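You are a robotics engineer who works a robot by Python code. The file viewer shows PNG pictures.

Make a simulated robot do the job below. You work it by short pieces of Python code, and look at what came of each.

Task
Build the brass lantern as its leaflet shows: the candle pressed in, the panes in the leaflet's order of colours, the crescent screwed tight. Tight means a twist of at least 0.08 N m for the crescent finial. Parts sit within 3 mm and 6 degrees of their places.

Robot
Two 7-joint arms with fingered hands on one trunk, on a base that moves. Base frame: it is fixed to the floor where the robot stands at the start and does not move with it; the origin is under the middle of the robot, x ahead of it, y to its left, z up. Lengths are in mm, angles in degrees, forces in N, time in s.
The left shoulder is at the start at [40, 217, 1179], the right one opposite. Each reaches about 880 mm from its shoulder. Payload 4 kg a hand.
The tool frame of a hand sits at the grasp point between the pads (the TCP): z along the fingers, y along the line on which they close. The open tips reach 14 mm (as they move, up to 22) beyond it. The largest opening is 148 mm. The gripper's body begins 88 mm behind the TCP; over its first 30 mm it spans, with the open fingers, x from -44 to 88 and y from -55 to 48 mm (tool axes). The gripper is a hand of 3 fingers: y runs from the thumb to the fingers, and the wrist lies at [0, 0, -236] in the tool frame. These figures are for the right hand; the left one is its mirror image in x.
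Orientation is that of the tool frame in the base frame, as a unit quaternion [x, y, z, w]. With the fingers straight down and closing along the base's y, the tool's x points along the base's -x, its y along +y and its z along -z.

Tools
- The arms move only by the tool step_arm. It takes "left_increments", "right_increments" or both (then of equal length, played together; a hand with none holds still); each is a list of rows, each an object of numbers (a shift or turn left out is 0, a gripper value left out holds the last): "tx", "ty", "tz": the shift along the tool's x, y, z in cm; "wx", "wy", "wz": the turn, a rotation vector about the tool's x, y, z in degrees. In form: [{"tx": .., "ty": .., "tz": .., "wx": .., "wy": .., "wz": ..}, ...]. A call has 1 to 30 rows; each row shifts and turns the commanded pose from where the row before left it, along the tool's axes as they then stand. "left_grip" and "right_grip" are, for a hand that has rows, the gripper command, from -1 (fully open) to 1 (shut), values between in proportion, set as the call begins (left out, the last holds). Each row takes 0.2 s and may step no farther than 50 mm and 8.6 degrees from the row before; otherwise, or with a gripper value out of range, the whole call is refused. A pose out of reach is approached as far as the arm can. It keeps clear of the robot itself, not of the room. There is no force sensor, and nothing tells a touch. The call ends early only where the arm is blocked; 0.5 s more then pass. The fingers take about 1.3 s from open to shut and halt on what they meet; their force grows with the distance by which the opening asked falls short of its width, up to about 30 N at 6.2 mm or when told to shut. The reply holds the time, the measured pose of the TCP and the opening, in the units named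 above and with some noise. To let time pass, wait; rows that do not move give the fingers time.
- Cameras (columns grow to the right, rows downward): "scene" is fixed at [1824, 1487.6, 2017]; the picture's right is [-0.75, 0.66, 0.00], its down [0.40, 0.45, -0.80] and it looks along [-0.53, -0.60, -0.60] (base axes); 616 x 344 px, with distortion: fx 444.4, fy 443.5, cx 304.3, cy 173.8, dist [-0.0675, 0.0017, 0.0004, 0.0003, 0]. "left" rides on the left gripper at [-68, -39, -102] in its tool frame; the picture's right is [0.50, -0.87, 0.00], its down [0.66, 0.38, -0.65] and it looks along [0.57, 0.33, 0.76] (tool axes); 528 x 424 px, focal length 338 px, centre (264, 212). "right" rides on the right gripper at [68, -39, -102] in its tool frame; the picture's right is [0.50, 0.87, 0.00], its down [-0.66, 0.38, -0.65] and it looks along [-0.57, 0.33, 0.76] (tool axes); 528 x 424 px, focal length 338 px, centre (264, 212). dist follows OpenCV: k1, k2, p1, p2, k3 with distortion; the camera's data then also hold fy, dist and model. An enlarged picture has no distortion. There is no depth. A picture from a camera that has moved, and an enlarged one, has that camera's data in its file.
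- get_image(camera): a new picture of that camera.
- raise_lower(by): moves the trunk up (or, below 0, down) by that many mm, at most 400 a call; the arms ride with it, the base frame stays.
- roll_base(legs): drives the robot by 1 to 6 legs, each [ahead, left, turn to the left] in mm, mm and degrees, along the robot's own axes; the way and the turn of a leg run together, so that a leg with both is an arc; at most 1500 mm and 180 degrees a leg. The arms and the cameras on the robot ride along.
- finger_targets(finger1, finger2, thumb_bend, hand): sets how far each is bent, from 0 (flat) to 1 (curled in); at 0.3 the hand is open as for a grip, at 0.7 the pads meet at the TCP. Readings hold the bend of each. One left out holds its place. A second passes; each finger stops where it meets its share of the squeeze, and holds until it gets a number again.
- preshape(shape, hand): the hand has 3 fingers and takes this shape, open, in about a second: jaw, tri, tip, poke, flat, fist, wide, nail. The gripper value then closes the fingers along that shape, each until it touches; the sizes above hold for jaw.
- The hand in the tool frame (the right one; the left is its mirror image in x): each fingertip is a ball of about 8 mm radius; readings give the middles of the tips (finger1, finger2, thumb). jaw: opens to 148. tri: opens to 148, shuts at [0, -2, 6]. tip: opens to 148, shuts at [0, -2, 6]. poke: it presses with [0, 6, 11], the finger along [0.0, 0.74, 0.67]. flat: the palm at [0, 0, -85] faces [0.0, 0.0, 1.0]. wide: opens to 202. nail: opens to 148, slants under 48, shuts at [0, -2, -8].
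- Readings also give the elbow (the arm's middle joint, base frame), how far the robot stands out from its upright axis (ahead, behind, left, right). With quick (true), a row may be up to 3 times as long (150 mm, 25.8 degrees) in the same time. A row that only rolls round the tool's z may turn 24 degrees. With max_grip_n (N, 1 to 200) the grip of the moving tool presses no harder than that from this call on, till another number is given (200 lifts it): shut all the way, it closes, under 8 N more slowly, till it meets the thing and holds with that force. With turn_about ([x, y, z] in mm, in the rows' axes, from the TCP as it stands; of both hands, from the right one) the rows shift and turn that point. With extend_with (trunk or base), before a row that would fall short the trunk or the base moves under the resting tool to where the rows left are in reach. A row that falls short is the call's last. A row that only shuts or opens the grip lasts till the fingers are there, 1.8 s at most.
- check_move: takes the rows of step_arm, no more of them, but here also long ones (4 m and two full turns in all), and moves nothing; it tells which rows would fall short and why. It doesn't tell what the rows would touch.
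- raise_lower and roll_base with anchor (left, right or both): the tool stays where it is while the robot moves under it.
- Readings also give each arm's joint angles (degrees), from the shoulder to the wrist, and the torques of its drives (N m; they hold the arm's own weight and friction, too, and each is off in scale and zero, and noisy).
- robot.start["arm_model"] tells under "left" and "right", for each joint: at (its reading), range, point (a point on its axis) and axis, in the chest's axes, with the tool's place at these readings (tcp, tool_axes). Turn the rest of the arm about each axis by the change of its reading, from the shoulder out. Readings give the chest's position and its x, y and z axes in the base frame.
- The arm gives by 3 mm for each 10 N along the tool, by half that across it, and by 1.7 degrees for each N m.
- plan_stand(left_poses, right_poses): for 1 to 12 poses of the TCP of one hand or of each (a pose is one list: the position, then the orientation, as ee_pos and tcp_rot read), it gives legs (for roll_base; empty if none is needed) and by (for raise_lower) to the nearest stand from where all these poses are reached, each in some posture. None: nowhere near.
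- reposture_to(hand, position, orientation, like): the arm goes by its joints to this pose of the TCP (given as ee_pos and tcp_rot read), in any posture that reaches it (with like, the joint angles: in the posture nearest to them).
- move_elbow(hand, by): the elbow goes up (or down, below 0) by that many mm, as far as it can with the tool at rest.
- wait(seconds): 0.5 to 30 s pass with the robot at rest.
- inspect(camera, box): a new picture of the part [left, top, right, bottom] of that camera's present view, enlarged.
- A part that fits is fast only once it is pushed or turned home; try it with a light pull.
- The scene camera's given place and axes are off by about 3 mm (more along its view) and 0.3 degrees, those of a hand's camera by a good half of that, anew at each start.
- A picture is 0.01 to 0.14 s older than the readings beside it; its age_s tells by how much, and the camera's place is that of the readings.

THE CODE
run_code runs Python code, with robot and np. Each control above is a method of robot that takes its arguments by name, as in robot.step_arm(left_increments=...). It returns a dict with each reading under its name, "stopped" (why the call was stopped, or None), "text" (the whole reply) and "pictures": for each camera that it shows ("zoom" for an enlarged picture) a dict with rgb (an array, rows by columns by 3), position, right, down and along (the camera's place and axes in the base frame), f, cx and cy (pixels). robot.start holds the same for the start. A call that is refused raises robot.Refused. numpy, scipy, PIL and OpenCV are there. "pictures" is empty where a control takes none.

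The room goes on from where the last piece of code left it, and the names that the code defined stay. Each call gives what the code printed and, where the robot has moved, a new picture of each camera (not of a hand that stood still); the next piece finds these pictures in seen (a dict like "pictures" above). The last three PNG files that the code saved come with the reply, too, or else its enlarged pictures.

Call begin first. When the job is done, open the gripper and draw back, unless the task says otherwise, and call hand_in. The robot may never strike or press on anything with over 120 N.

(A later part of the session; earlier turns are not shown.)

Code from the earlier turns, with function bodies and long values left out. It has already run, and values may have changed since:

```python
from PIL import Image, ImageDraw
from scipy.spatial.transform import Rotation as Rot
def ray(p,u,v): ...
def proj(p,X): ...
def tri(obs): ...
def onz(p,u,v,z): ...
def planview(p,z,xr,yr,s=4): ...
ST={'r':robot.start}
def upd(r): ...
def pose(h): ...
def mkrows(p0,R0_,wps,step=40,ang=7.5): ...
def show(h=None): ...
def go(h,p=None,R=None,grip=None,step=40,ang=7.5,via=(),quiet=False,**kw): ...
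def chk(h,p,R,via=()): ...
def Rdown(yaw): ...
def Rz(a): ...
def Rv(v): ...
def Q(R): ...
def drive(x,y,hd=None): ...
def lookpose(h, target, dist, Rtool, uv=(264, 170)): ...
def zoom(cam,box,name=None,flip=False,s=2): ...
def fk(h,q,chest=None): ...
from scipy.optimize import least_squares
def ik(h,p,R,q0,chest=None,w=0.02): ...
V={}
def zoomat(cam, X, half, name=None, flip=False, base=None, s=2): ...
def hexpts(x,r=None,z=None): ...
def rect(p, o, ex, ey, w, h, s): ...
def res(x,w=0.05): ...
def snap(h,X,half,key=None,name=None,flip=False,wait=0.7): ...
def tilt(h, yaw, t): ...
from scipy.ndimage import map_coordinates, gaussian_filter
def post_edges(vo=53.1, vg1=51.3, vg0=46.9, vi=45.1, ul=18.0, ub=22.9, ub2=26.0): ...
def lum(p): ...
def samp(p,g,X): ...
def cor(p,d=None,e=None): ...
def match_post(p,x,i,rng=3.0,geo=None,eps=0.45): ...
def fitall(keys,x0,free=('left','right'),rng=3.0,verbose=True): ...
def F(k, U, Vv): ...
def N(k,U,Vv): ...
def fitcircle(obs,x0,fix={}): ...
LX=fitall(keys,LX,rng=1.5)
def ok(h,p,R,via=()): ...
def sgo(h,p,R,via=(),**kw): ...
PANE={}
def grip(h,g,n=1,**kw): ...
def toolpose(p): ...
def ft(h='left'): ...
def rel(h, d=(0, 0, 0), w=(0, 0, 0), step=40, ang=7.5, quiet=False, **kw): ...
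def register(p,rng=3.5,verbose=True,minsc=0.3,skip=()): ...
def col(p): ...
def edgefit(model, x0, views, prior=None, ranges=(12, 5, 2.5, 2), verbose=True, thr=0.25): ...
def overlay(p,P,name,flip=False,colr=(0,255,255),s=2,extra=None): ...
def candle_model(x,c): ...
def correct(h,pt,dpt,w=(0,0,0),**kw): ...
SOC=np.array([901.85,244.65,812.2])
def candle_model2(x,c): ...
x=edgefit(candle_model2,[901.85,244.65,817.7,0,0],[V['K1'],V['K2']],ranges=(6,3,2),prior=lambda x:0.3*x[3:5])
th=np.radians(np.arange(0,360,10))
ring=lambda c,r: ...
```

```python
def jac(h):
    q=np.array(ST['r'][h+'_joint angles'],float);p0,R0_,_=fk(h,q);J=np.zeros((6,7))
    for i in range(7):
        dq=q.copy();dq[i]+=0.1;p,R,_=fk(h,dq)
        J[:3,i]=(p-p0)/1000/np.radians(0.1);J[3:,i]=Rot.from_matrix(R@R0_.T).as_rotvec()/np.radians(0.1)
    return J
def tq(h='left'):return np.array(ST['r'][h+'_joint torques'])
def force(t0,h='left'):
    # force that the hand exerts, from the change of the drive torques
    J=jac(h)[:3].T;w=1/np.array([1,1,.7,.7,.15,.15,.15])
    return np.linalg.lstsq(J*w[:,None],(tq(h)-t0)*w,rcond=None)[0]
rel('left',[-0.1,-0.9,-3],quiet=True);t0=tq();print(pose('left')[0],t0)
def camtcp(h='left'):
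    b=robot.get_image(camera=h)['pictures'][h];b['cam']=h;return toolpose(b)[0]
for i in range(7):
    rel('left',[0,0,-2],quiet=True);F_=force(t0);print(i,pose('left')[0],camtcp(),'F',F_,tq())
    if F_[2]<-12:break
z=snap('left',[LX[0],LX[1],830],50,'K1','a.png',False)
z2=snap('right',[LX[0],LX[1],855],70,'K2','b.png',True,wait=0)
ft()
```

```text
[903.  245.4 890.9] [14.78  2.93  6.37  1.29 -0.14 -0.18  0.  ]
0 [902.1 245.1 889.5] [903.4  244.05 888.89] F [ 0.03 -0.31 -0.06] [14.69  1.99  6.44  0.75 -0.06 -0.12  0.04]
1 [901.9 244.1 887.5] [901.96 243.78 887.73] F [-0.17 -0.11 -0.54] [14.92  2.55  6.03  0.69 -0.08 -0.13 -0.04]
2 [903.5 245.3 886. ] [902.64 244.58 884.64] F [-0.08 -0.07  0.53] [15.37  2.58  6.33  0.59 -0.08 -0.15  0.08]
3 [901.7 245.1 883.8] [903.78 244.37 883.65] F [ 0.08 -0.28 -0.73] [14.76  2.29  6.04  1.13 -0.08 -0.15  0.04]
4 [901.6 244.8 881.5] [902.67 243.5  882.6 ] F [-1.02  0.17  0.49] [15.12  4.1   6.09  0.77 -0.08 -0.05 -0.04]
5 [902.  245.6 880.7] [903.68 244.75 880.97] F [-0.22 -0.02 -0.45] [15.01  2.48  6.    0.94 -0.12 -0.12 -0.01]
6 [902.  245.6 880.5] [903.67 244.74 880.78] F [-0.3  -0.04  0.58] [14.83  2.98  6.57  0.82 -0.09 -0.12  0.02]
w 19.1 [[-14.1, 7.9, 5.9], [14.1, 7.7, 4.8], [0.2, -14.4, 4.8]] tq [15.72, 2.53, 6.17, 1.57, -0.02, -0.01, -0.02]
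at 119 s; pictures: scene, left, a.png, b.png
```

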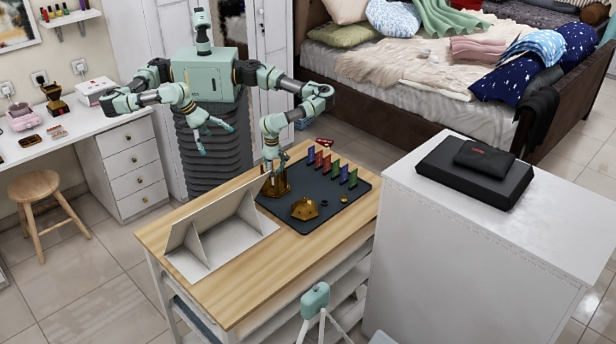

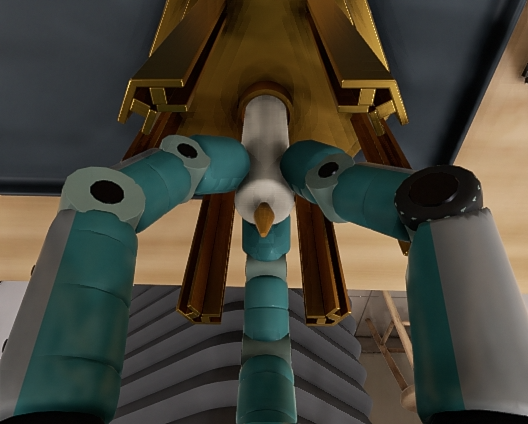

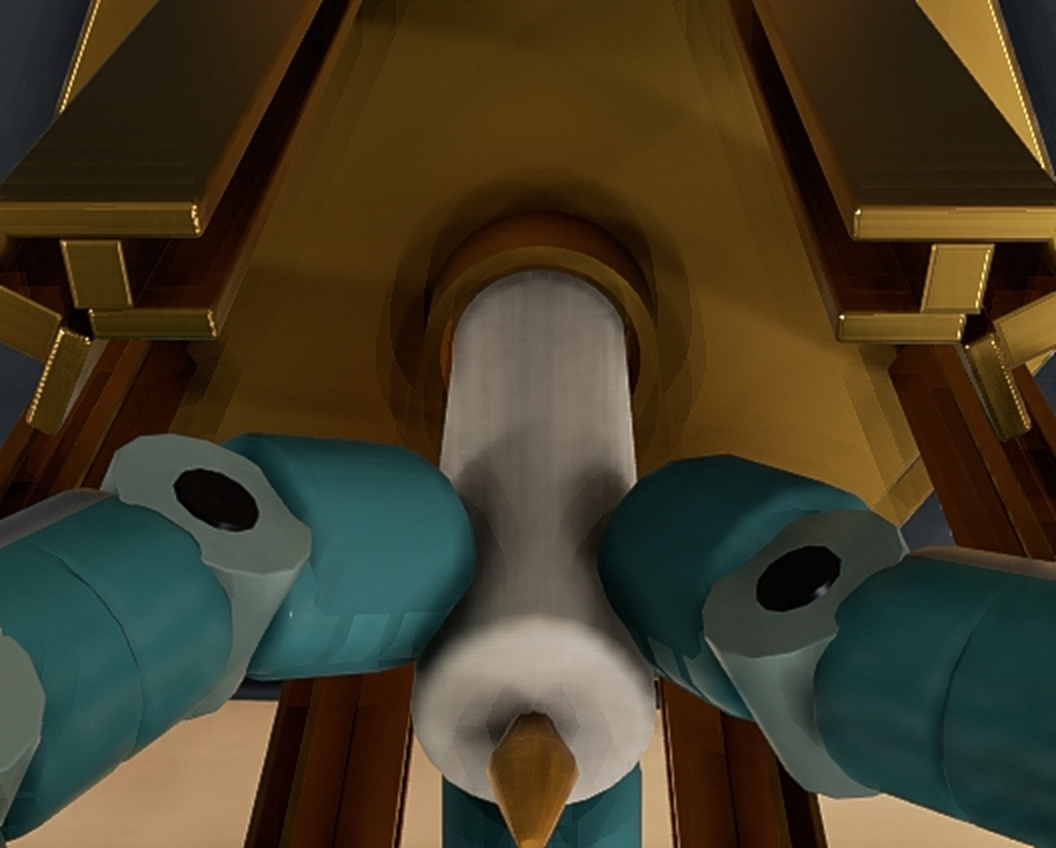

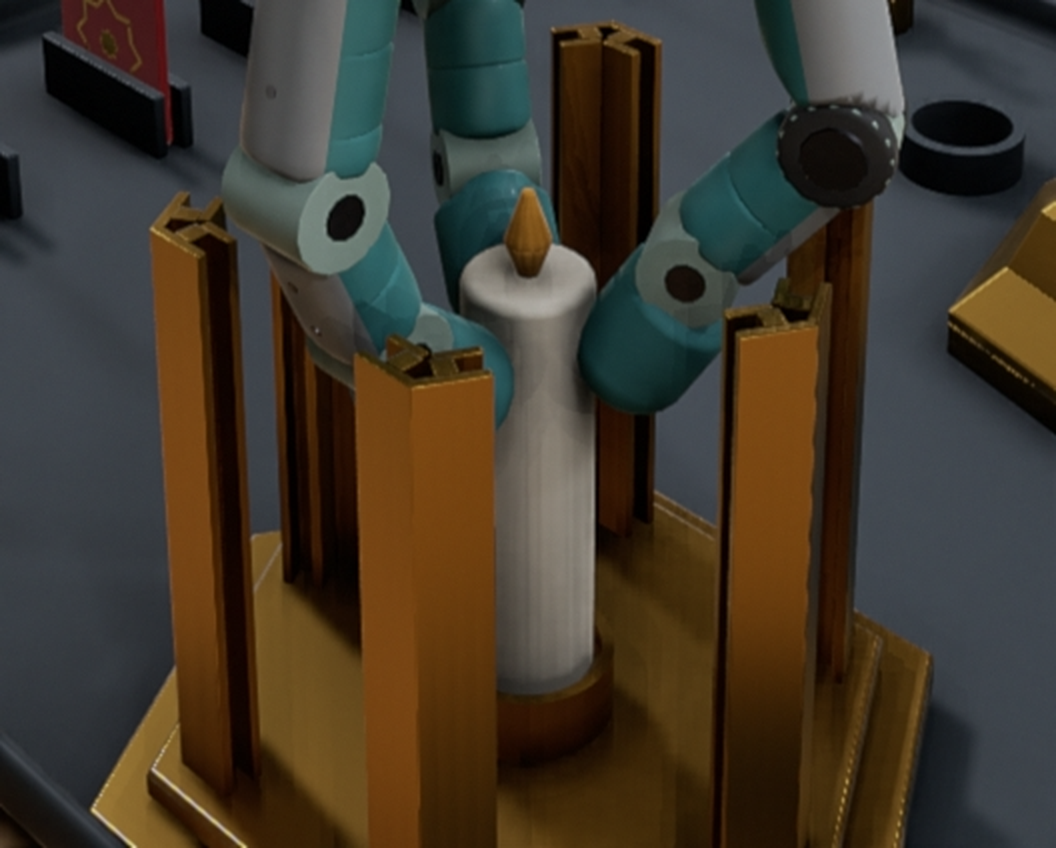

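```python
def onaxis(p,u,v,xy):
    o,d=ray(p,u,v);t=((np.array(xy)-o[:2])@d[:2])/(d[:2]@d[:2]);return o+d*t
register(V['K2'])
print('tip',onaxis(*F('K2',528,190),SOC[:2]))
r=rel('left',[0,0,-4],step=2,quiet=True);print(r['text']);print(camtcp(),force(t0))
z2=snap('right',[LX[0],LX[1],855],70,'K2','b.png',True,wait=0.5);print(camtcp(),force(t0))
```

```text
reg right [-0.48 -0.88  0.4  -0.02  0.06  0.07] [(2, 0.38), (4, 0.42)] 0.02
tip [902.01 244.84 900.13]
clock: 119.4
left_ee_pos: [903.2, 245.3, 877.1]
left_tcp_rot: [0.885, -0.466, -0.004, 0.004]
left_width: 19.3
left_shape: tri
left_bend: [0.66, 0.66, 0.65]
left_fingertips: [[-14.1, 7.9, 5.9], [14.1, 7.7, 4.8], [0.2, -14.4, 4.8]]
left_joint angles: [76.5, 69.2, -87.6, 122.7, -131.1, 101.9, 11.7]
left_joint torques: [11.78, 2.3, 4.99, 1.26, 0.08, -0.05, 0.02]
left_elbow: [626.8, 254.0, 1147.0]
right_ee_pos: [1083.1, 91.1, 1050.5]
right_tcp_rot: [0.791, -0.555, -0.256, -0.022]
right_width: 147.5
right_shape: jaw
right_bend: [0.3, 0.3, 0.3]
right_fingertips: [[71.1, 41.1, 6.0], [-71.5, 41.2, 5.3], [-0.3, -82.2, 6.2]]
right_joint angles: [91.4, 15.0, -77.5, 109.2, -109.2, 85.4, 95.2]
right_joint torques: [18.55, 0.69, 7.9, -0.29, -0.05, -0.29, 0.04]
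right_elbow: [1360.5, -186.7, 1201.8]
left joints allow a turn about the tool's z of: [190.0, -190.0]
trunk travel left (down, up): [-352.0, 154.0]
robot x, y, heading: [874.3, -272.6, 44.9]
stands out: [487.0, 276.0, 617.0, 341.0]
chest position: [878.7, -264.8, 1182.6]
chest axes: [[0.7067, 0.7075, -0.0039], [-0.7075, 0.7067, -0.0015], [0.0017, 0.0038, 1.0]]
[902.48 245.14 876.86] [-0.19 -1.   -6.03]
[902.59 245.21 876.78] [-0.55 -0.28 -5.23]
at 120 s; pictures: scene, b.png
```

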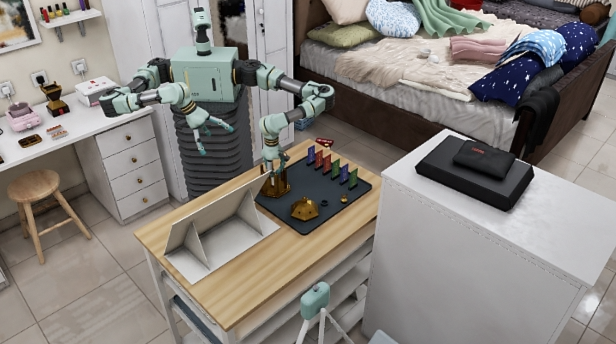

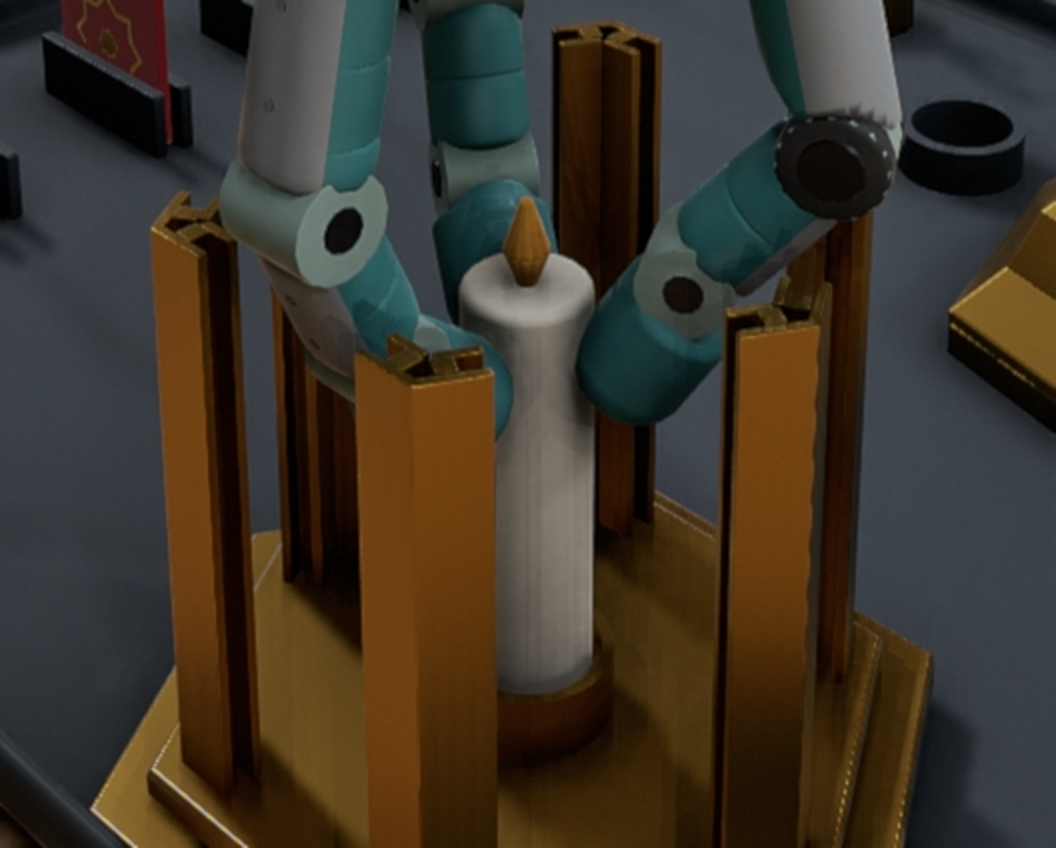

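```python
def tipz(name=None):
    z2=zoomat('right',[SOC[0],SOC[1],890],30,name,True);z2['cam']='right';z2['e']=V['K2']['e']
    c=cor(z2);zs=np.arange(885,906,0.05);P=np.stack([np.full(len(zs),SOC[0]),np.full(len(zs),SOC[1]),zs],1)
    a=z2['rgb'].astype(float);g=np.max([samp(c,a[...,0]-a[...,2],P+o*c['right']) for o in np.arange(-1,1.1,0.25)],0)
    i=np.where(g>0.5*np.percentile(g,70))[0];return zs[i.max()].round(2)
print(tipz())
for i in range(5):
    r=rel('left',[0,0,-2],quiet=True);upd(robot.wait(seconds=0.5));F_=force(t0);print(camtcp(),F_,tipz(),r['stopped'],ST['r']['left_fingertips'])
    if F_[2]<-20:break
tipz('a.png')
```

```text
Traceback (most recent call last):
  File "code45", line 7, in <module>
    print(tipz())
          ~~~~^^
  File "code45", line 3, in tipz
    z2=zoomat('right',[SOC[0],SOC[1],890],30,name,True);z2['cam']='right';z2['e']=V['K2']['e']
                                                                                  ~~~~~~~^^^^^
KeyError: 'e'
at 120 s; pictures: 255_zoom.png
```

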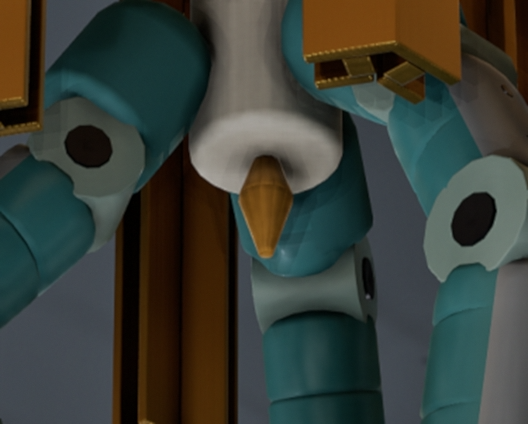

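```python
register(V['K2'])
print(tipz())
for i in range(5):
    r=rel('left',[0,0,-2],quiet=True);upd(robot.wait(seconds=0.5));F_=force(t0);print(camtcp(),F_,tipz(),r['stopped'],ST['r']['left_fingertips'])
    if F_[2]<-20:break
tipz('a.png')
```

```text
reg right [-0.48 -1.    0.52 -0.04  0.07  0.05] [(2, 0.35), (4, 0.36)] 0.03
898.65
[901.84 244.11 877.5 ] [  0.21  -1.07 -12.55] 898.65 None [[-14.1, 7.9, 5.9], [12.6, 7.9, 5.4], [0.2, -14.4, 4.8]]
[902.02 244.25 877.34] [  1.86  -0.29 -15.92] 898.65 None [[-14.1, 7.9, 5.9], [12.6, 7.9, 5.4], [-0.5, -14.9, 4.0]]
[902.23 244.16 876.89] [  1.82  -1.19 -20.46] 898.35 None [[-14.1, 7.9, 5.9], [12.6, 7.9, 5.4], [-0.1, -14.0, 3.9]]
at 123 s; pictures: scene, a.png
```

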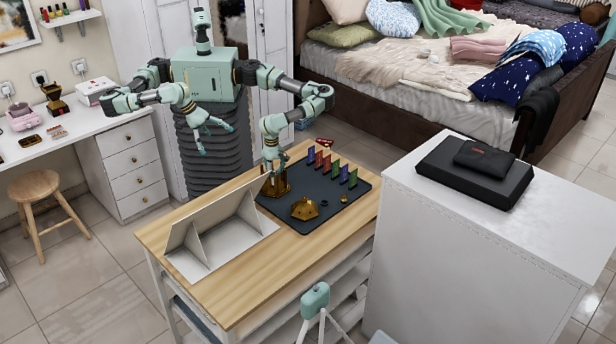

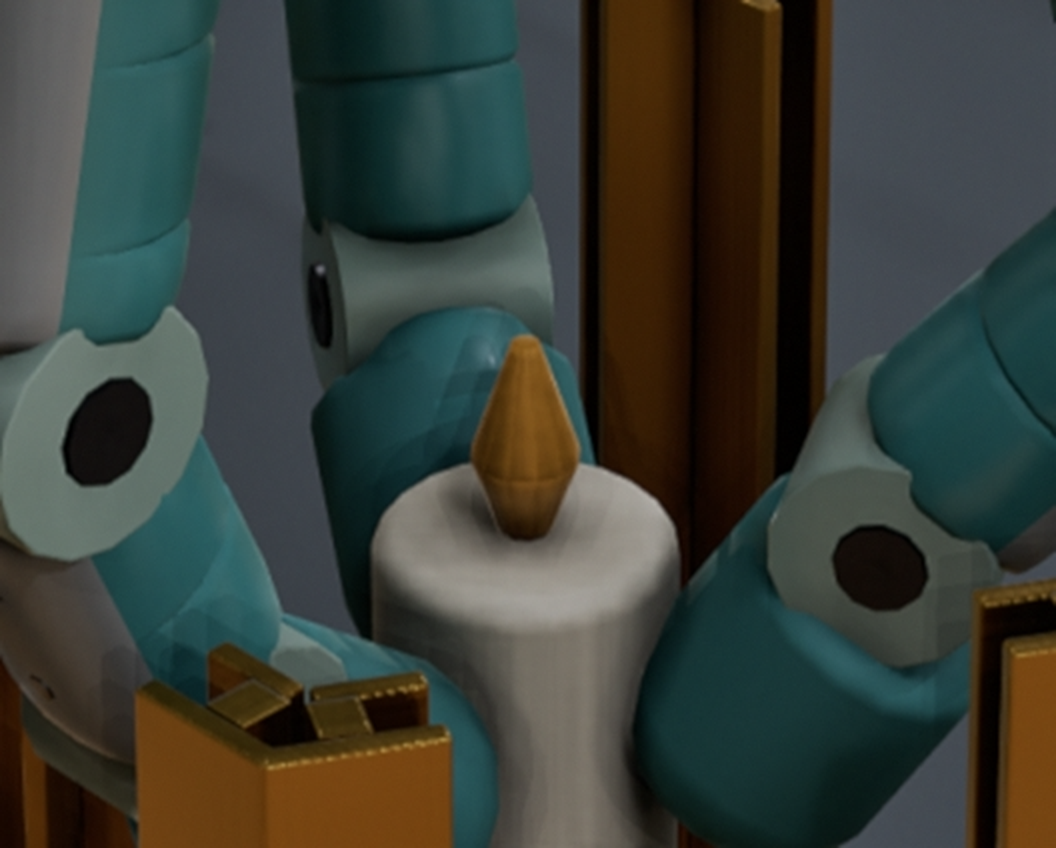

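```python
for i in range(3):
    r=rel('left',[0,0,-2],quiet=True);upd(robot.wait(seconds=0.5));F_=force(t0);print(camtcp(),F_,tipz(),r['stopped'],ST['r']['left_fingertips'])
    if F_[2]<-29:break
n=i+1
print('unload')
r=rel('left',[0,0,2*n+6],step=3,quiet=True);upd(robot.wait(seconds=0.5));print(camtcp(),force(t0),tipz())
for i in range(4):
    r=rel('left',[0,0,1],quiet=True);upd(robot.wait(seconds=0.5));F_=force(t0);tz_=tipz();print(camtcp(),F_,tz_)
    if tz_>899.8 or F_[2]>5:break
z2=snap('right',[LX[0],LX[1],855],70,'K3','b.png',True,wait=0)
```

```text
[902.33 244.94 876.15] [  2.35  -1.56 -23.82] 898.25 None [[-14.1, 7.9, 5.9], [13.2, 8.0, 3.7], [-0.1, -14.0, 3.9]]
[902.63 245.04 875.77] [  2.42  -1.42 -29.11] 898.3 None [[-13.8, 8.5, 4.4], [13.2, 8.0, 3.7], [-0.1, -14.0, 3.9]]
unload
[904.24 245.16 874.63] [ 0.58 -0.14 -5.96] 898.35
[904.28 245.2  874.77] [ 0.39 -0.35 -3.92] 899.15
[903.88 244.89 875.08] [-1.57 -1.73  1.74] 899.1
[903.95 245.01 875.14] [-1.02 -0.96  2.46] 899.15
[901.86 244.97 877.37] [-0.41 -0.59  5.81] 899.05
at 130 s; pictures: scene, b.png
```

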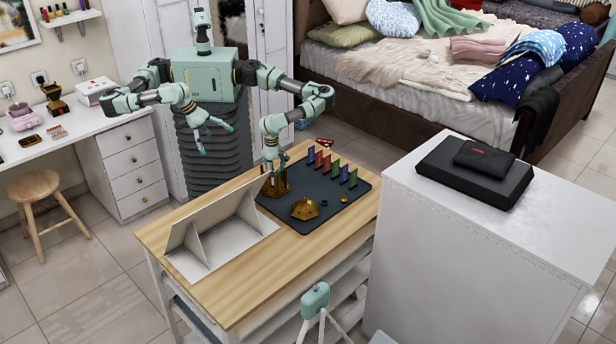

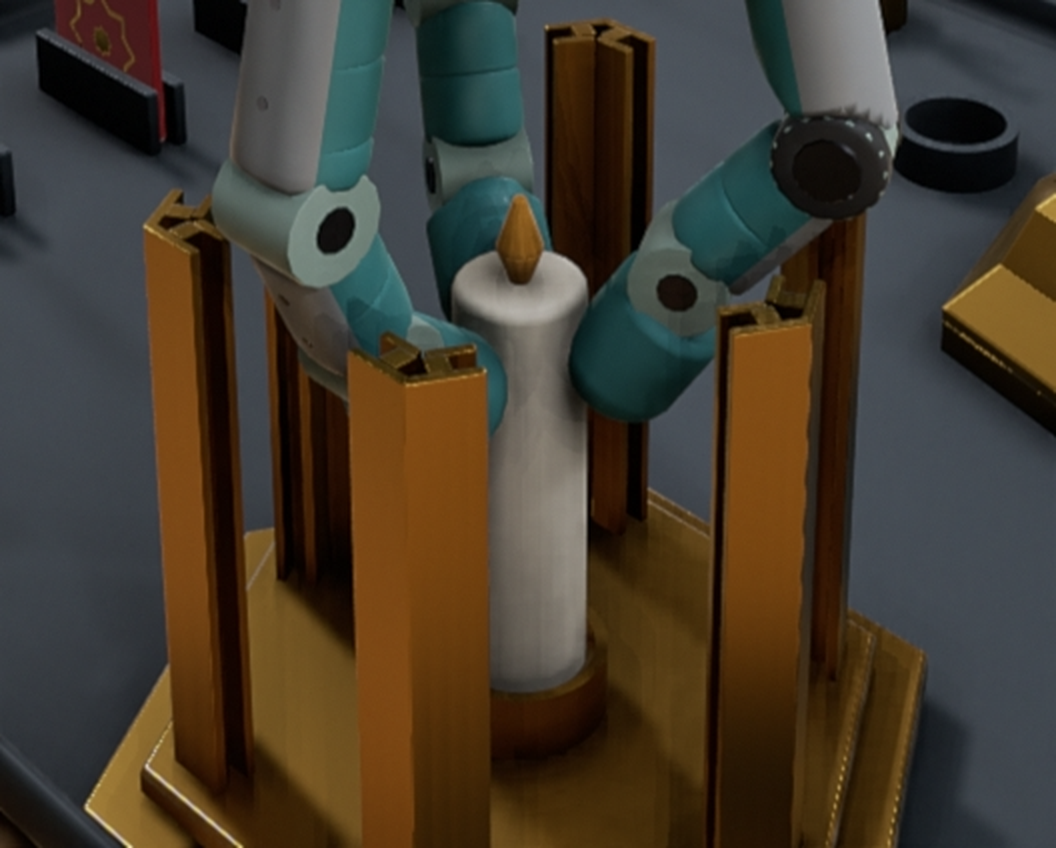

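```python
r=rel('left',[0,0,-9],step=3,quiet=True);upd(robot.wait(seconds=0.5));print(force(t0),tipz())
r=rel('left',[0,0,6],step=3,quiet=True);upd(robot.wait(seconds=0.5));print(force(t0),tipz())
grip('left',0.5)
rel('left',[0,0,90],step=12)
z=snap('left',[LX[0],LX[1],880],75,'K1','a.png',False)
z2=snap('right',[LX[0],LX[1],865],75,'K2','b.png',True,wait=0)
register(z);register(z2)
```

```text
[  1.61  -1.36 -17.6 ] 899.05
[ 0.73 -0.27 -3.9 ] 899.05
w 36.8 [[-22.3, 13.2, 6.2], [22.5, 12.8, 6.1], [0.3, -25.7, 4.1]] [0.6, 0.61, 0.6] None
err [-1.9 -0.9 -0.8] ang [0. 0. 0.]
left [901.2 243.7 962.8] z [-0.013, -0.007, -1.0] y [-0.824, -0.566, 0.014] w 37.0 q [87.9, 69.9, -83.7, 124.3, -126.6, 116.0, 5.2] elbow [623.7, 252.9, 1181.1]
t 135.6 base [874.3, -272.6, 44.9] chest [877.6, -264.0, 1183.2] stopped None
reg left [ 0.15  0.33  0.23  0.    0.   -0.05] [(0, 0.77), (1, 0.49), (2, 0.52), (3, 0.48), (5, 0.36)] 0.09
reg right [ 0.39 -0.51  0.19  0.01  0.04  0.05] [(0, 0.37), (1, 0.38), (2, 0.35), (3, 0.53), (4, 0.55)] 0.14
at 136 s; pictures: scene, left, a.png, b.png
```

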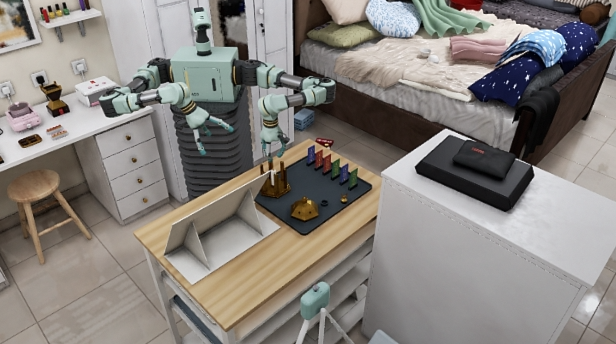

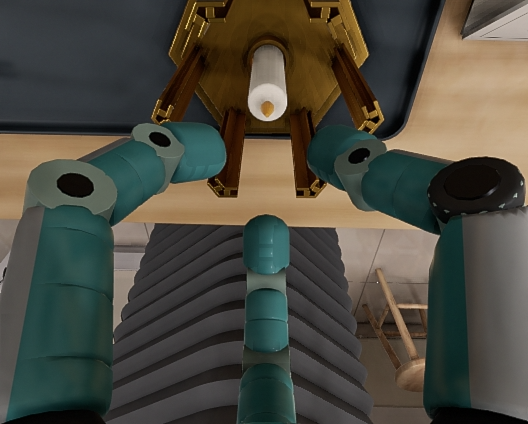

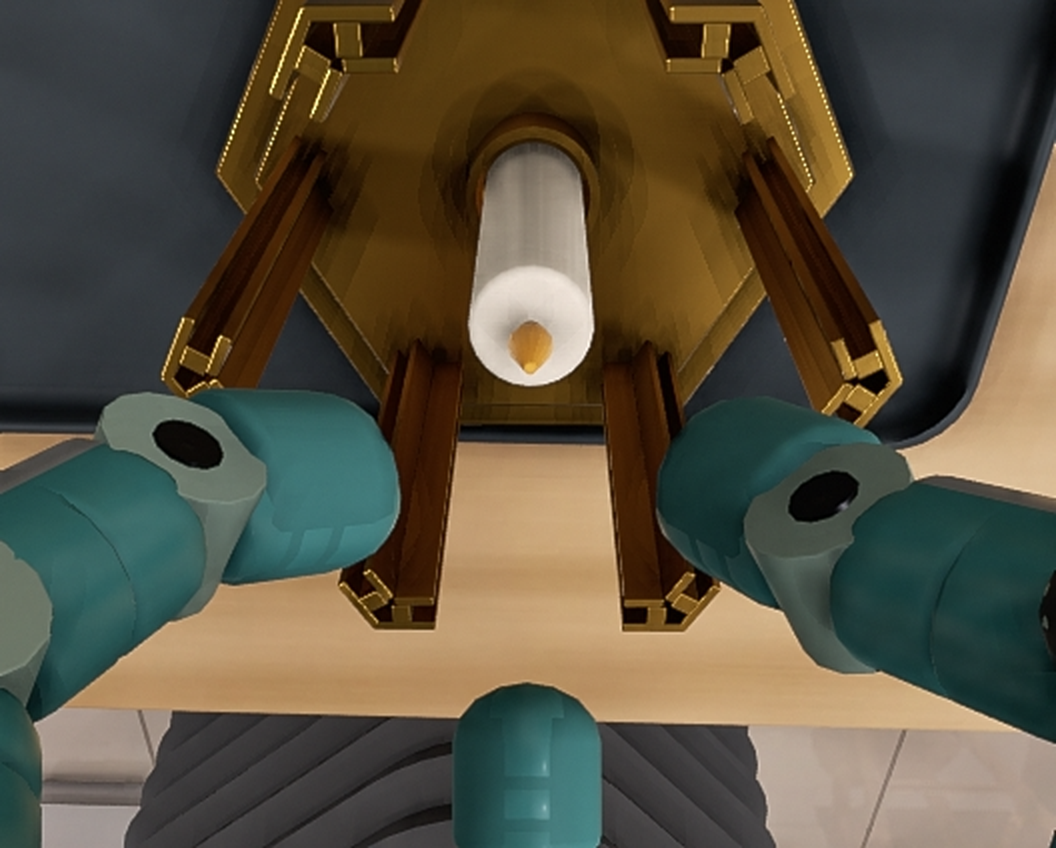

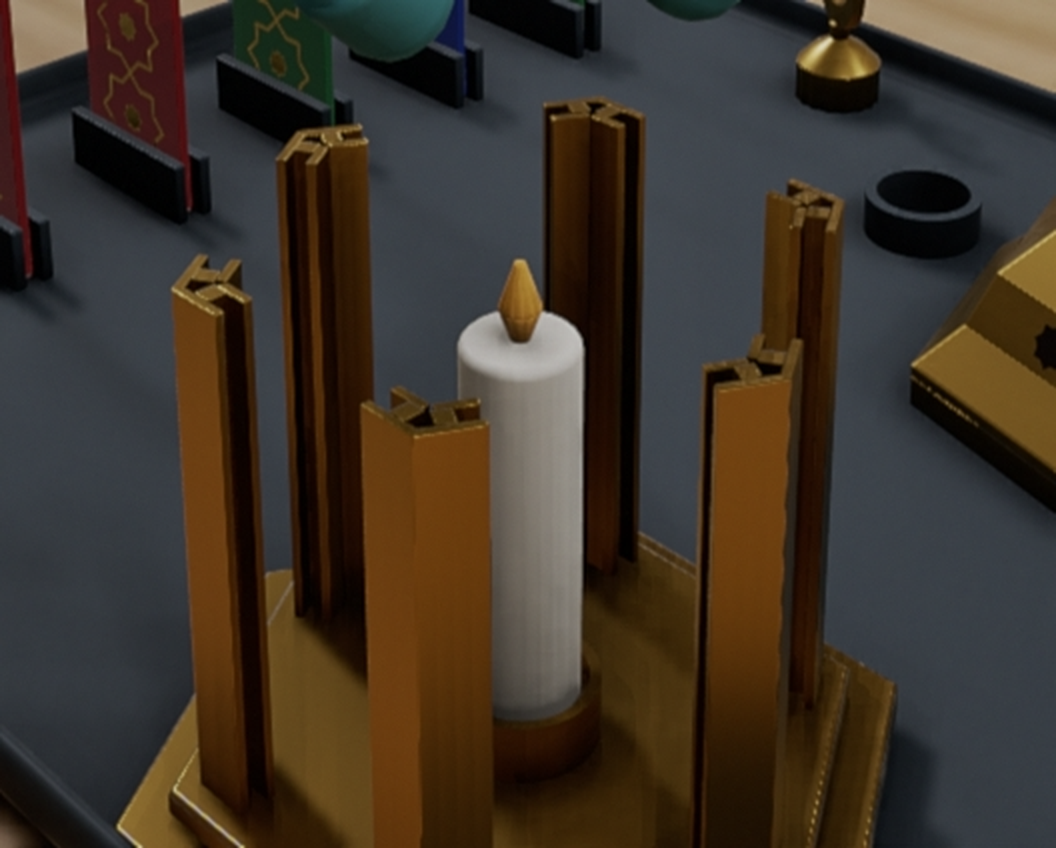

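```python
def goto(h,p,R,via=(),**kw):
    # like sgo, but starts from the mean of the two pose readings and trims the end error
    r=sgo(h,p,R,via=via,quiet=True,**kw);return r
def best(h='left'):
    b=robot.get_image(camera=h)['pictures'][h];b['cam']=h;p1,R1=toolpose(b);p2,R2=pose(h)
    return 0.6*p1+0.4*p2,R1
def trim(h,p,R):
    upd(robot.wait(seconds=0.5));p1,R1=best(h);d=np.array(p)-p1;w=np.degrees(Rot.from_matrix(R@R1.T).as_rotvec())
    rel(h,d,w,quiet=True);return d,w
def hover_pane(i,dz=30):
    C,a=PANE[i];R=Rdown(273.9);p=np.r_[C[:2],880.7]+3.5*R[:,1]
    p0,_=pose('left')
    goto('left',p+[0,0,dz],R,via=[([p0[0],p0[1],max(p0[2],965)],pose('left')[1]),(np.r_[p[:2],965],R)],grip=0.6)
    print('trim',*trim('left',p+[0,0,dz],R))
    return p,R
upd(robot.preshape(shape='jaw',hand='left'));grip('left',0.6)
pp,Rp=hover_pane(5)
z=snap('left',PANE[5][0]-[0,0,10],45,'G1','a.png',False)
z2=snap('right',PANE[5][0],60,'G2','b.png',True,wait=0)
ft();print(best())
```

```text
w 28.7 [[-18.7, 11.2, 6.7], [18.7, 11.6, 6.4], [0.5, -22.6, 6.5]] [0.62, 0.62, 0.62] None
trim [-1.24 -0.64  1.28] [0.11 0.13 0.21]
w 29.1 [[-18.7, 11.2, 6.7], [18.7, 11.6, 6.4], [0.5, -22.6, 6.5]] tq [10.53, 5.81, 5.97, 0.47, -0.01, -0.01, -0.08]
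(array([638.09, 469.83, 910.94]), array([[ 1.  ,  0.06,  0.  ],
       [ 0.06, -1.  , -0.  ],
       [ 0.  ,  0.  , -1.  ]]))
at 145 s; pictures: scene, left, a.png, b.png
```

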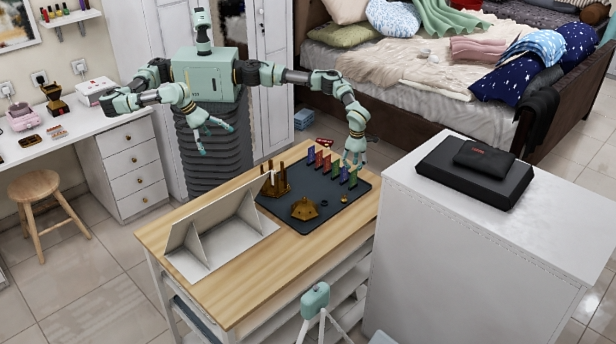

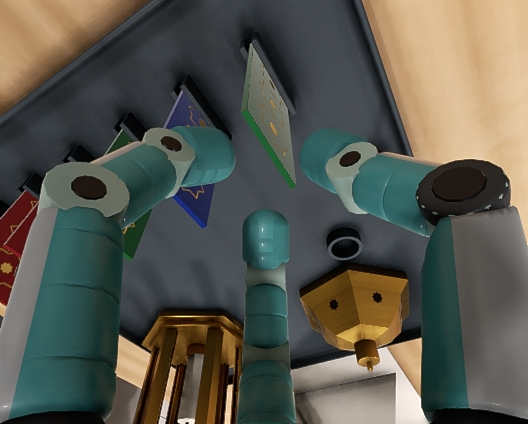

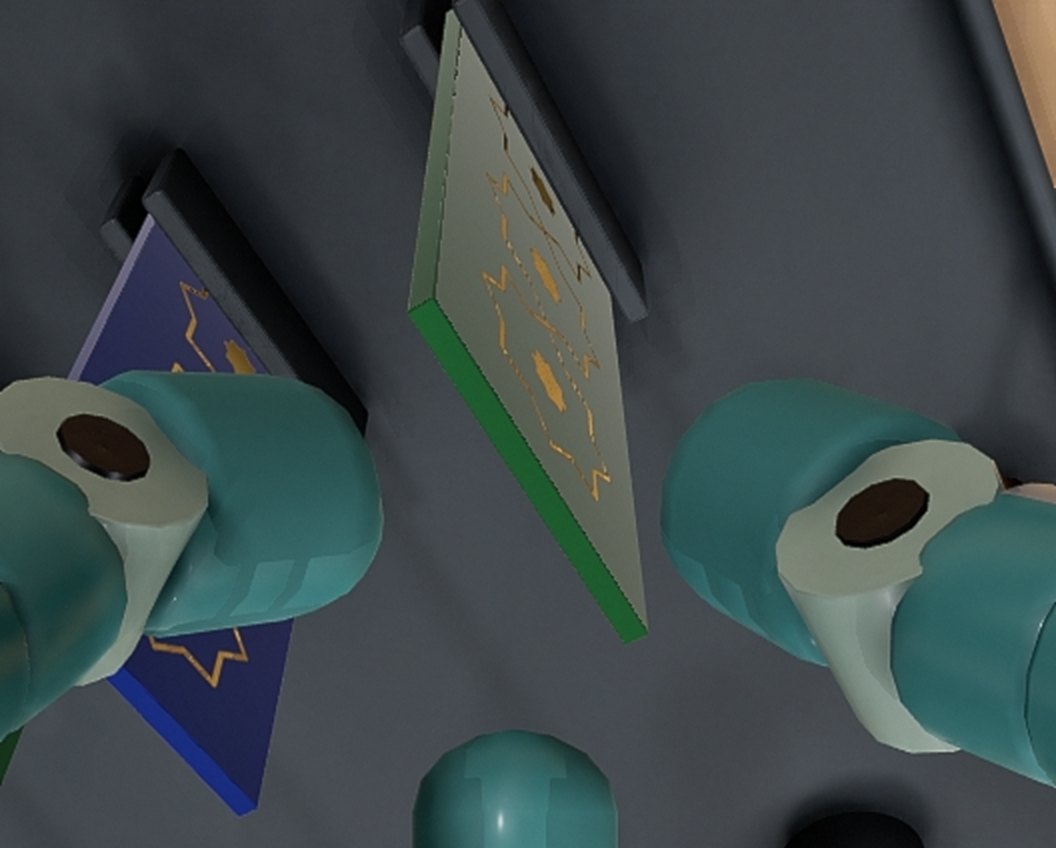

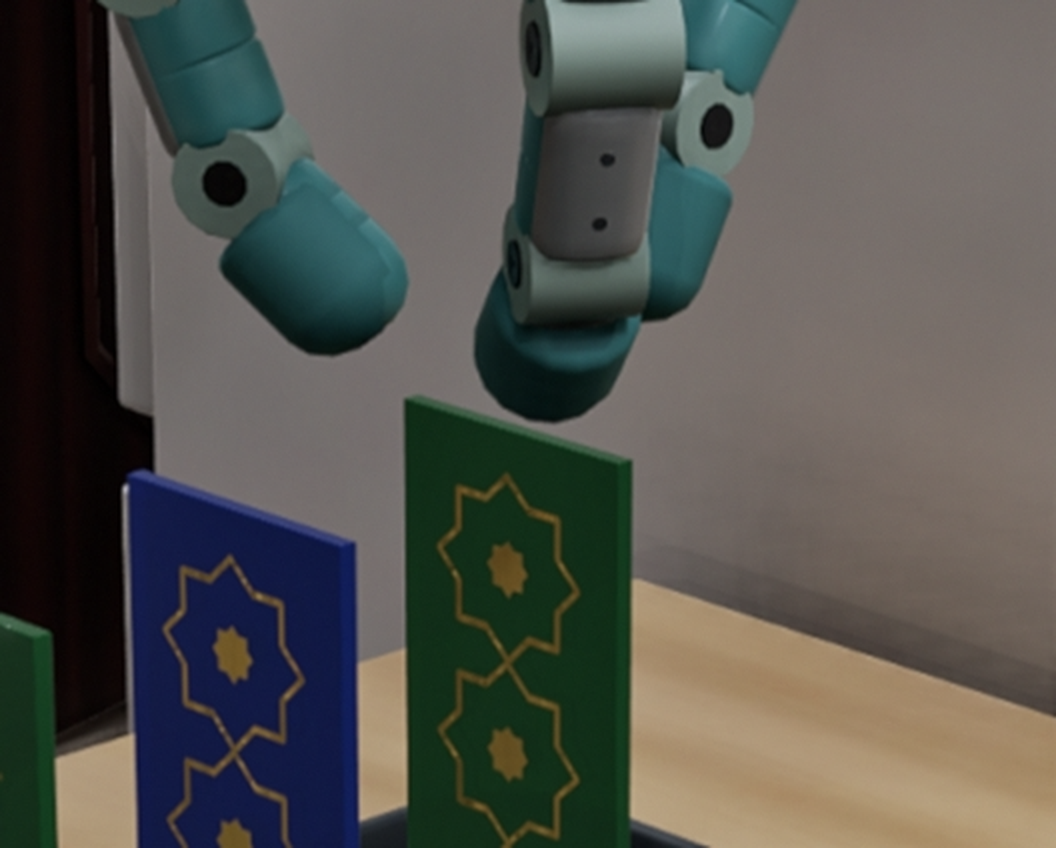

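```python
PD=np.array([43.8,2.9,98.0])
def box_model(B,R,dims,c,hmax=1.0,n=22,top=True):
    W,T,H=dims;P=[];Tn=[];cl=R.T@(c['position']-B)
    lo=np.array([-W/2,-T/2,0]);hi=np.array([W/2,T/2,H])
    vis=lambda ax,s:(cl[ax]>hi[ax]) if s else (cl[ax]<lo[ax])
    for ax in range(3):
        a,b=[k for k in range(3) if k!=ax]
        for sa in (0,1):
            for sb in (0,1):
                if not(vis(a,sa) or vis(b,sb)):continue
                if ax!=2 and sb==1 and not top:continue
                m={0:n,1:3,2:n}[ax]
                for t in (np.linspace(0.06,0.94,m) if ax!=1 else [0.3,0.5,0.7]):
                    q=np.zeros(3);q[a]=(hi if sa else lo)[a];q[b]=(hi if sb else lo)[b];q[ax]=lo[ax]+(hi[ax]-lo[ax])*t*(hmax if ax==2 else 1)
                    P.append(q);Tn.append(np.eye(3)[ax])
    return B+np.array(P)@R.T,np.array(Tn)@R.T
def pm(x,c):return box_model(np.r_[x[:2],785.3],Rz(x[2]),[x[3],x[4],97.9],c)
x=edgefit(pm,[*PANE[5][0][:2],3.9,43.8,2.9],[V['G1']],ranges=(8,4,2))
overlay(V['G1'],pm(x,cor(V['G1']))[0],'a.png')
pt_,Rt_=toolpose(V['G1']);print('pane top in tool',Rt_.T@(np.r_[x[:2],883.2]-pt_))
```

```text
fit [637.59 473.12   3.54  44.18   3.02] med res 0.034 n [119] of [141]
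pane top in tool [-0.18 -3.06 28.36]
at 145 s; pictures: a.png
```

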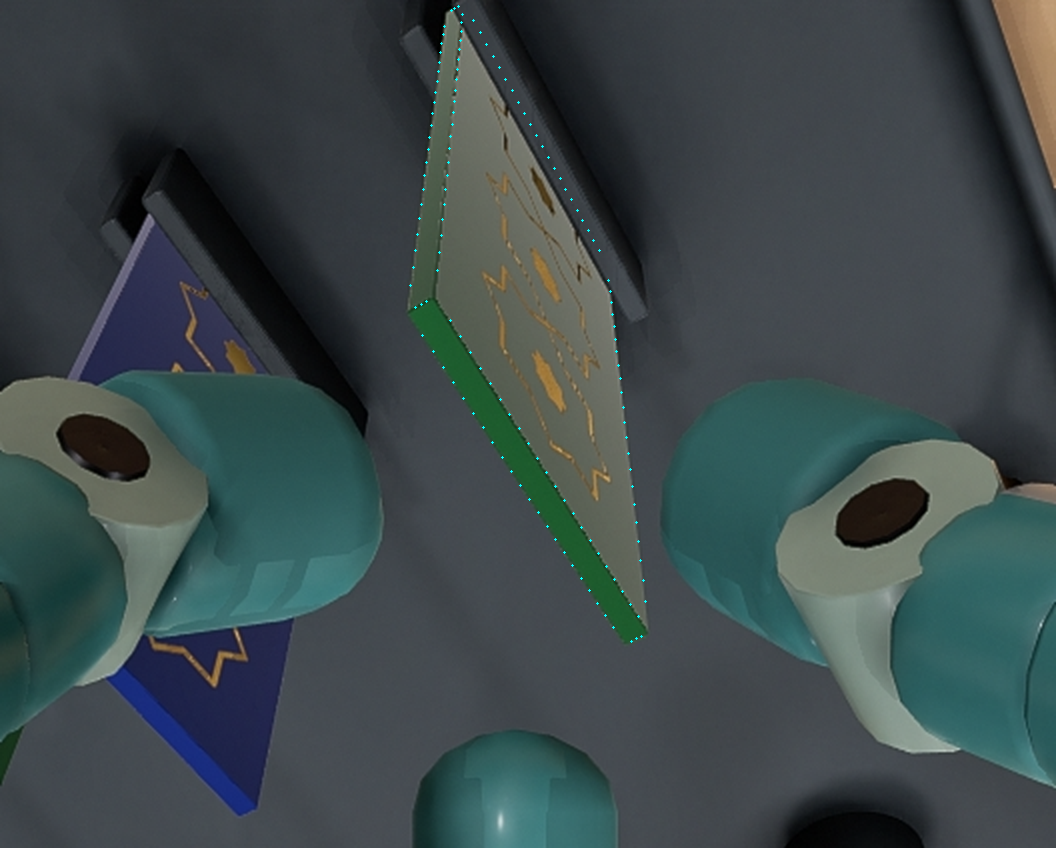

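```python
rel('left',[0,0,-31],step=8,quiet=True)
grip('left',0.75)
grip('left',1.0,max_grip_n=15)
z=snap('left',PANE[5][0]-[0,0,15],45,'G1','a.png',False)
z2=snap('right',PANE[5][0]-[0,0,25],70,'G2','b.png',True,wait=0)
ft();print(best())
```

```text
w 18.5 [[-14.2, 7.5, 6.0], [13.8, 8.7, 5.7], [-0.7, -17.2, 6.6]] [0.66, 0.66, 0.65] None
w 1.7 [[-6.4, 3.7, 6.4], [6.9, 4.5, 5.7], [0.4, -11.1, 6.4]] [0.7, 0.7, 0.69] None
w 1.7 [[-5.8, 3.8, 5.5], [4.8, 4.1, 5.8], [0.0, -9.7, 5.4]] tq [10.71, 8.2, 5.84, 0.52, -0.06, -0.03, 0.0]
(array([636.75, 469.32, 881.06]), array([[ 1.  ,  0.06,  0.  ],
       [ 0.06, -1.  , -0.  ],
       [-0.  ,  0.  , -1.  ]]))
at 149 s; pictures: scene, left, a.png, b.png
```

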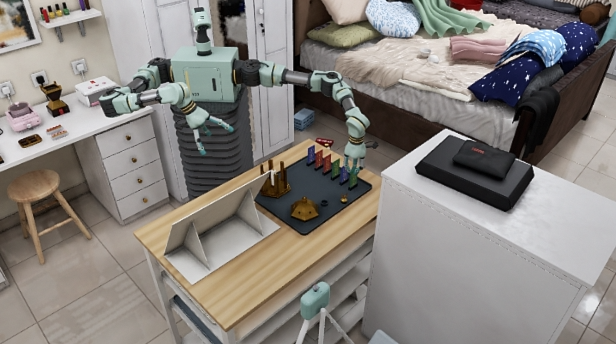

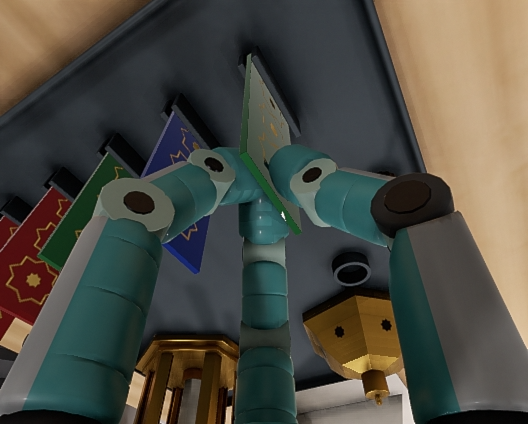

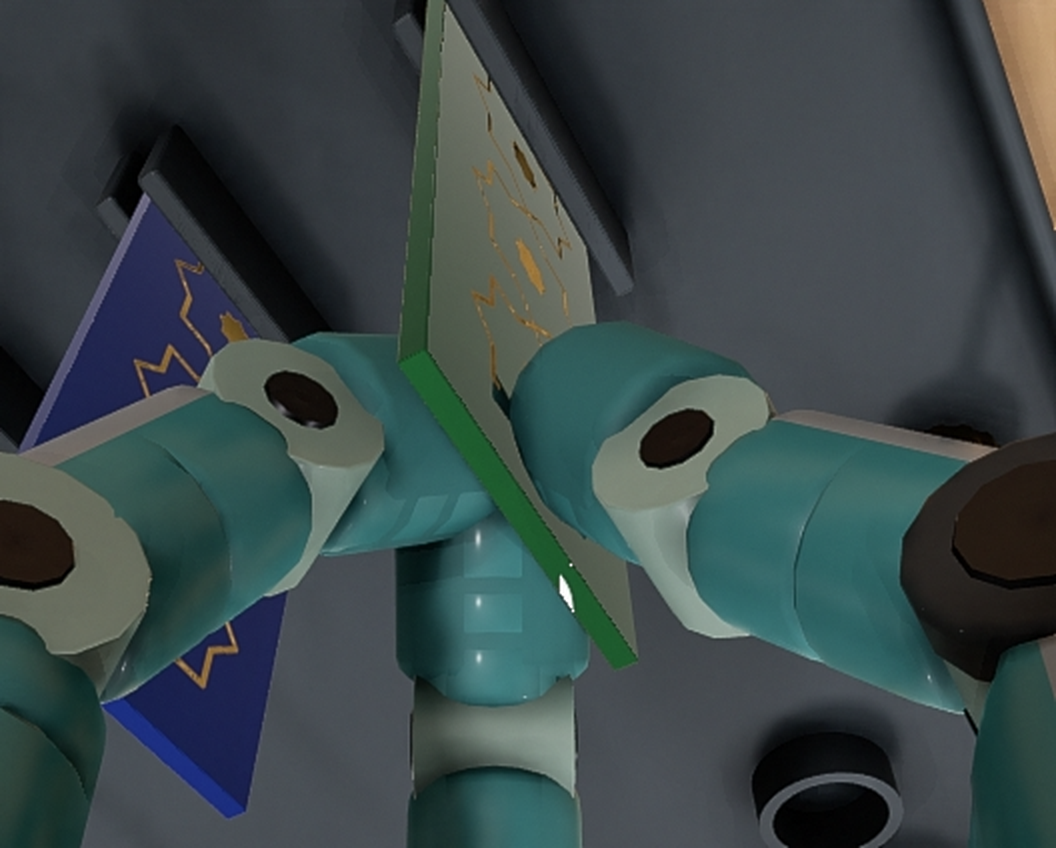

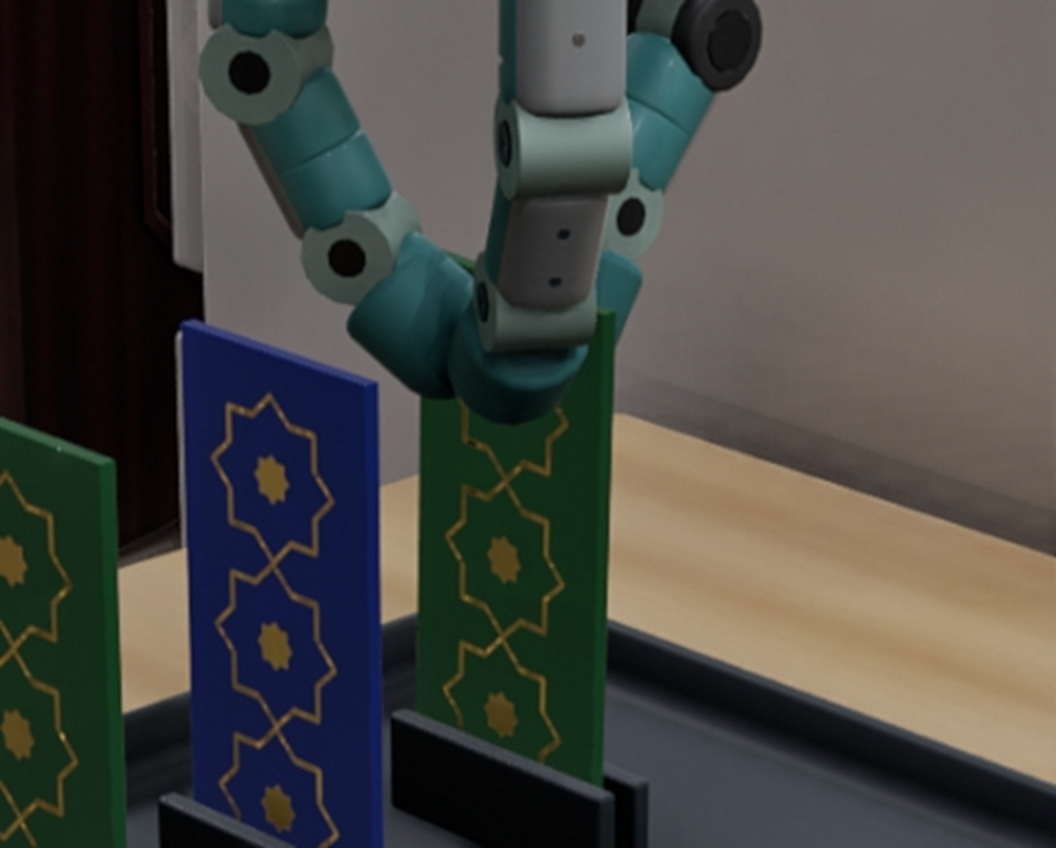

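```python
rel('left',[0,0,24],step=8,quiet=True)
rel('left',[0,0,120],step=25,quiet=True)
def slot(k):
    # k: nominal heading of the side's outward normal (30,90,...)
    a=np.radians(k+LX[3]);n=np.array([np.cos(a),np.sin(a),0]);return LX[:3]+48*n,n,k+LX[3]
def above(k,inside=False,h=18):
    S,n,a=slot(k);R=Rdown(a if inside else a+180);return S+2.8*R[:,1]+[0,0,95.7+h],R
p,R=above(150)
goto('left',p+[0,0,6],R,via=[([760,380,1025],Rdown(305))],step=30)
print(trim('left',p,R))
S,n,a=slot(150)
z=snap('left',S+[0,0,25],62,'G1','a.png',False)
z2=snap('right',(S+LX[:3])/2+[0,0,40],85,'G2','b.png',True,wait=0)
ft();show('left')
```

```text
(array([ 0.2 ,  0.02, -7.25]), array([ 0.15, -0.02,  0.09]))
w 1.7 [[-5.8, 3.8, 5.5], [4.8, 4.1, 5.8], [0.0, -9.7, 5.4]] tq [13.72, 3.36, 5.89, -0.12, 0.0, -0.01, -0.04]
left [ 861.1  265.  1014.4] z [-0.001, -0.003, -1.0] y [0.903, -0.43, 0.001] w 1.7 q [77.7, 74.8, -60.3, 122.3, -134.1, 135.7, 106.2] elbow [589.2, 243.4, 1170.7]
t 156.2 base [874.3, -272.6, 44.9] chest [877.1, -265.0, 1180.5] stopped None
at 156 s; pictures: scene, left, a.png, b.png
```

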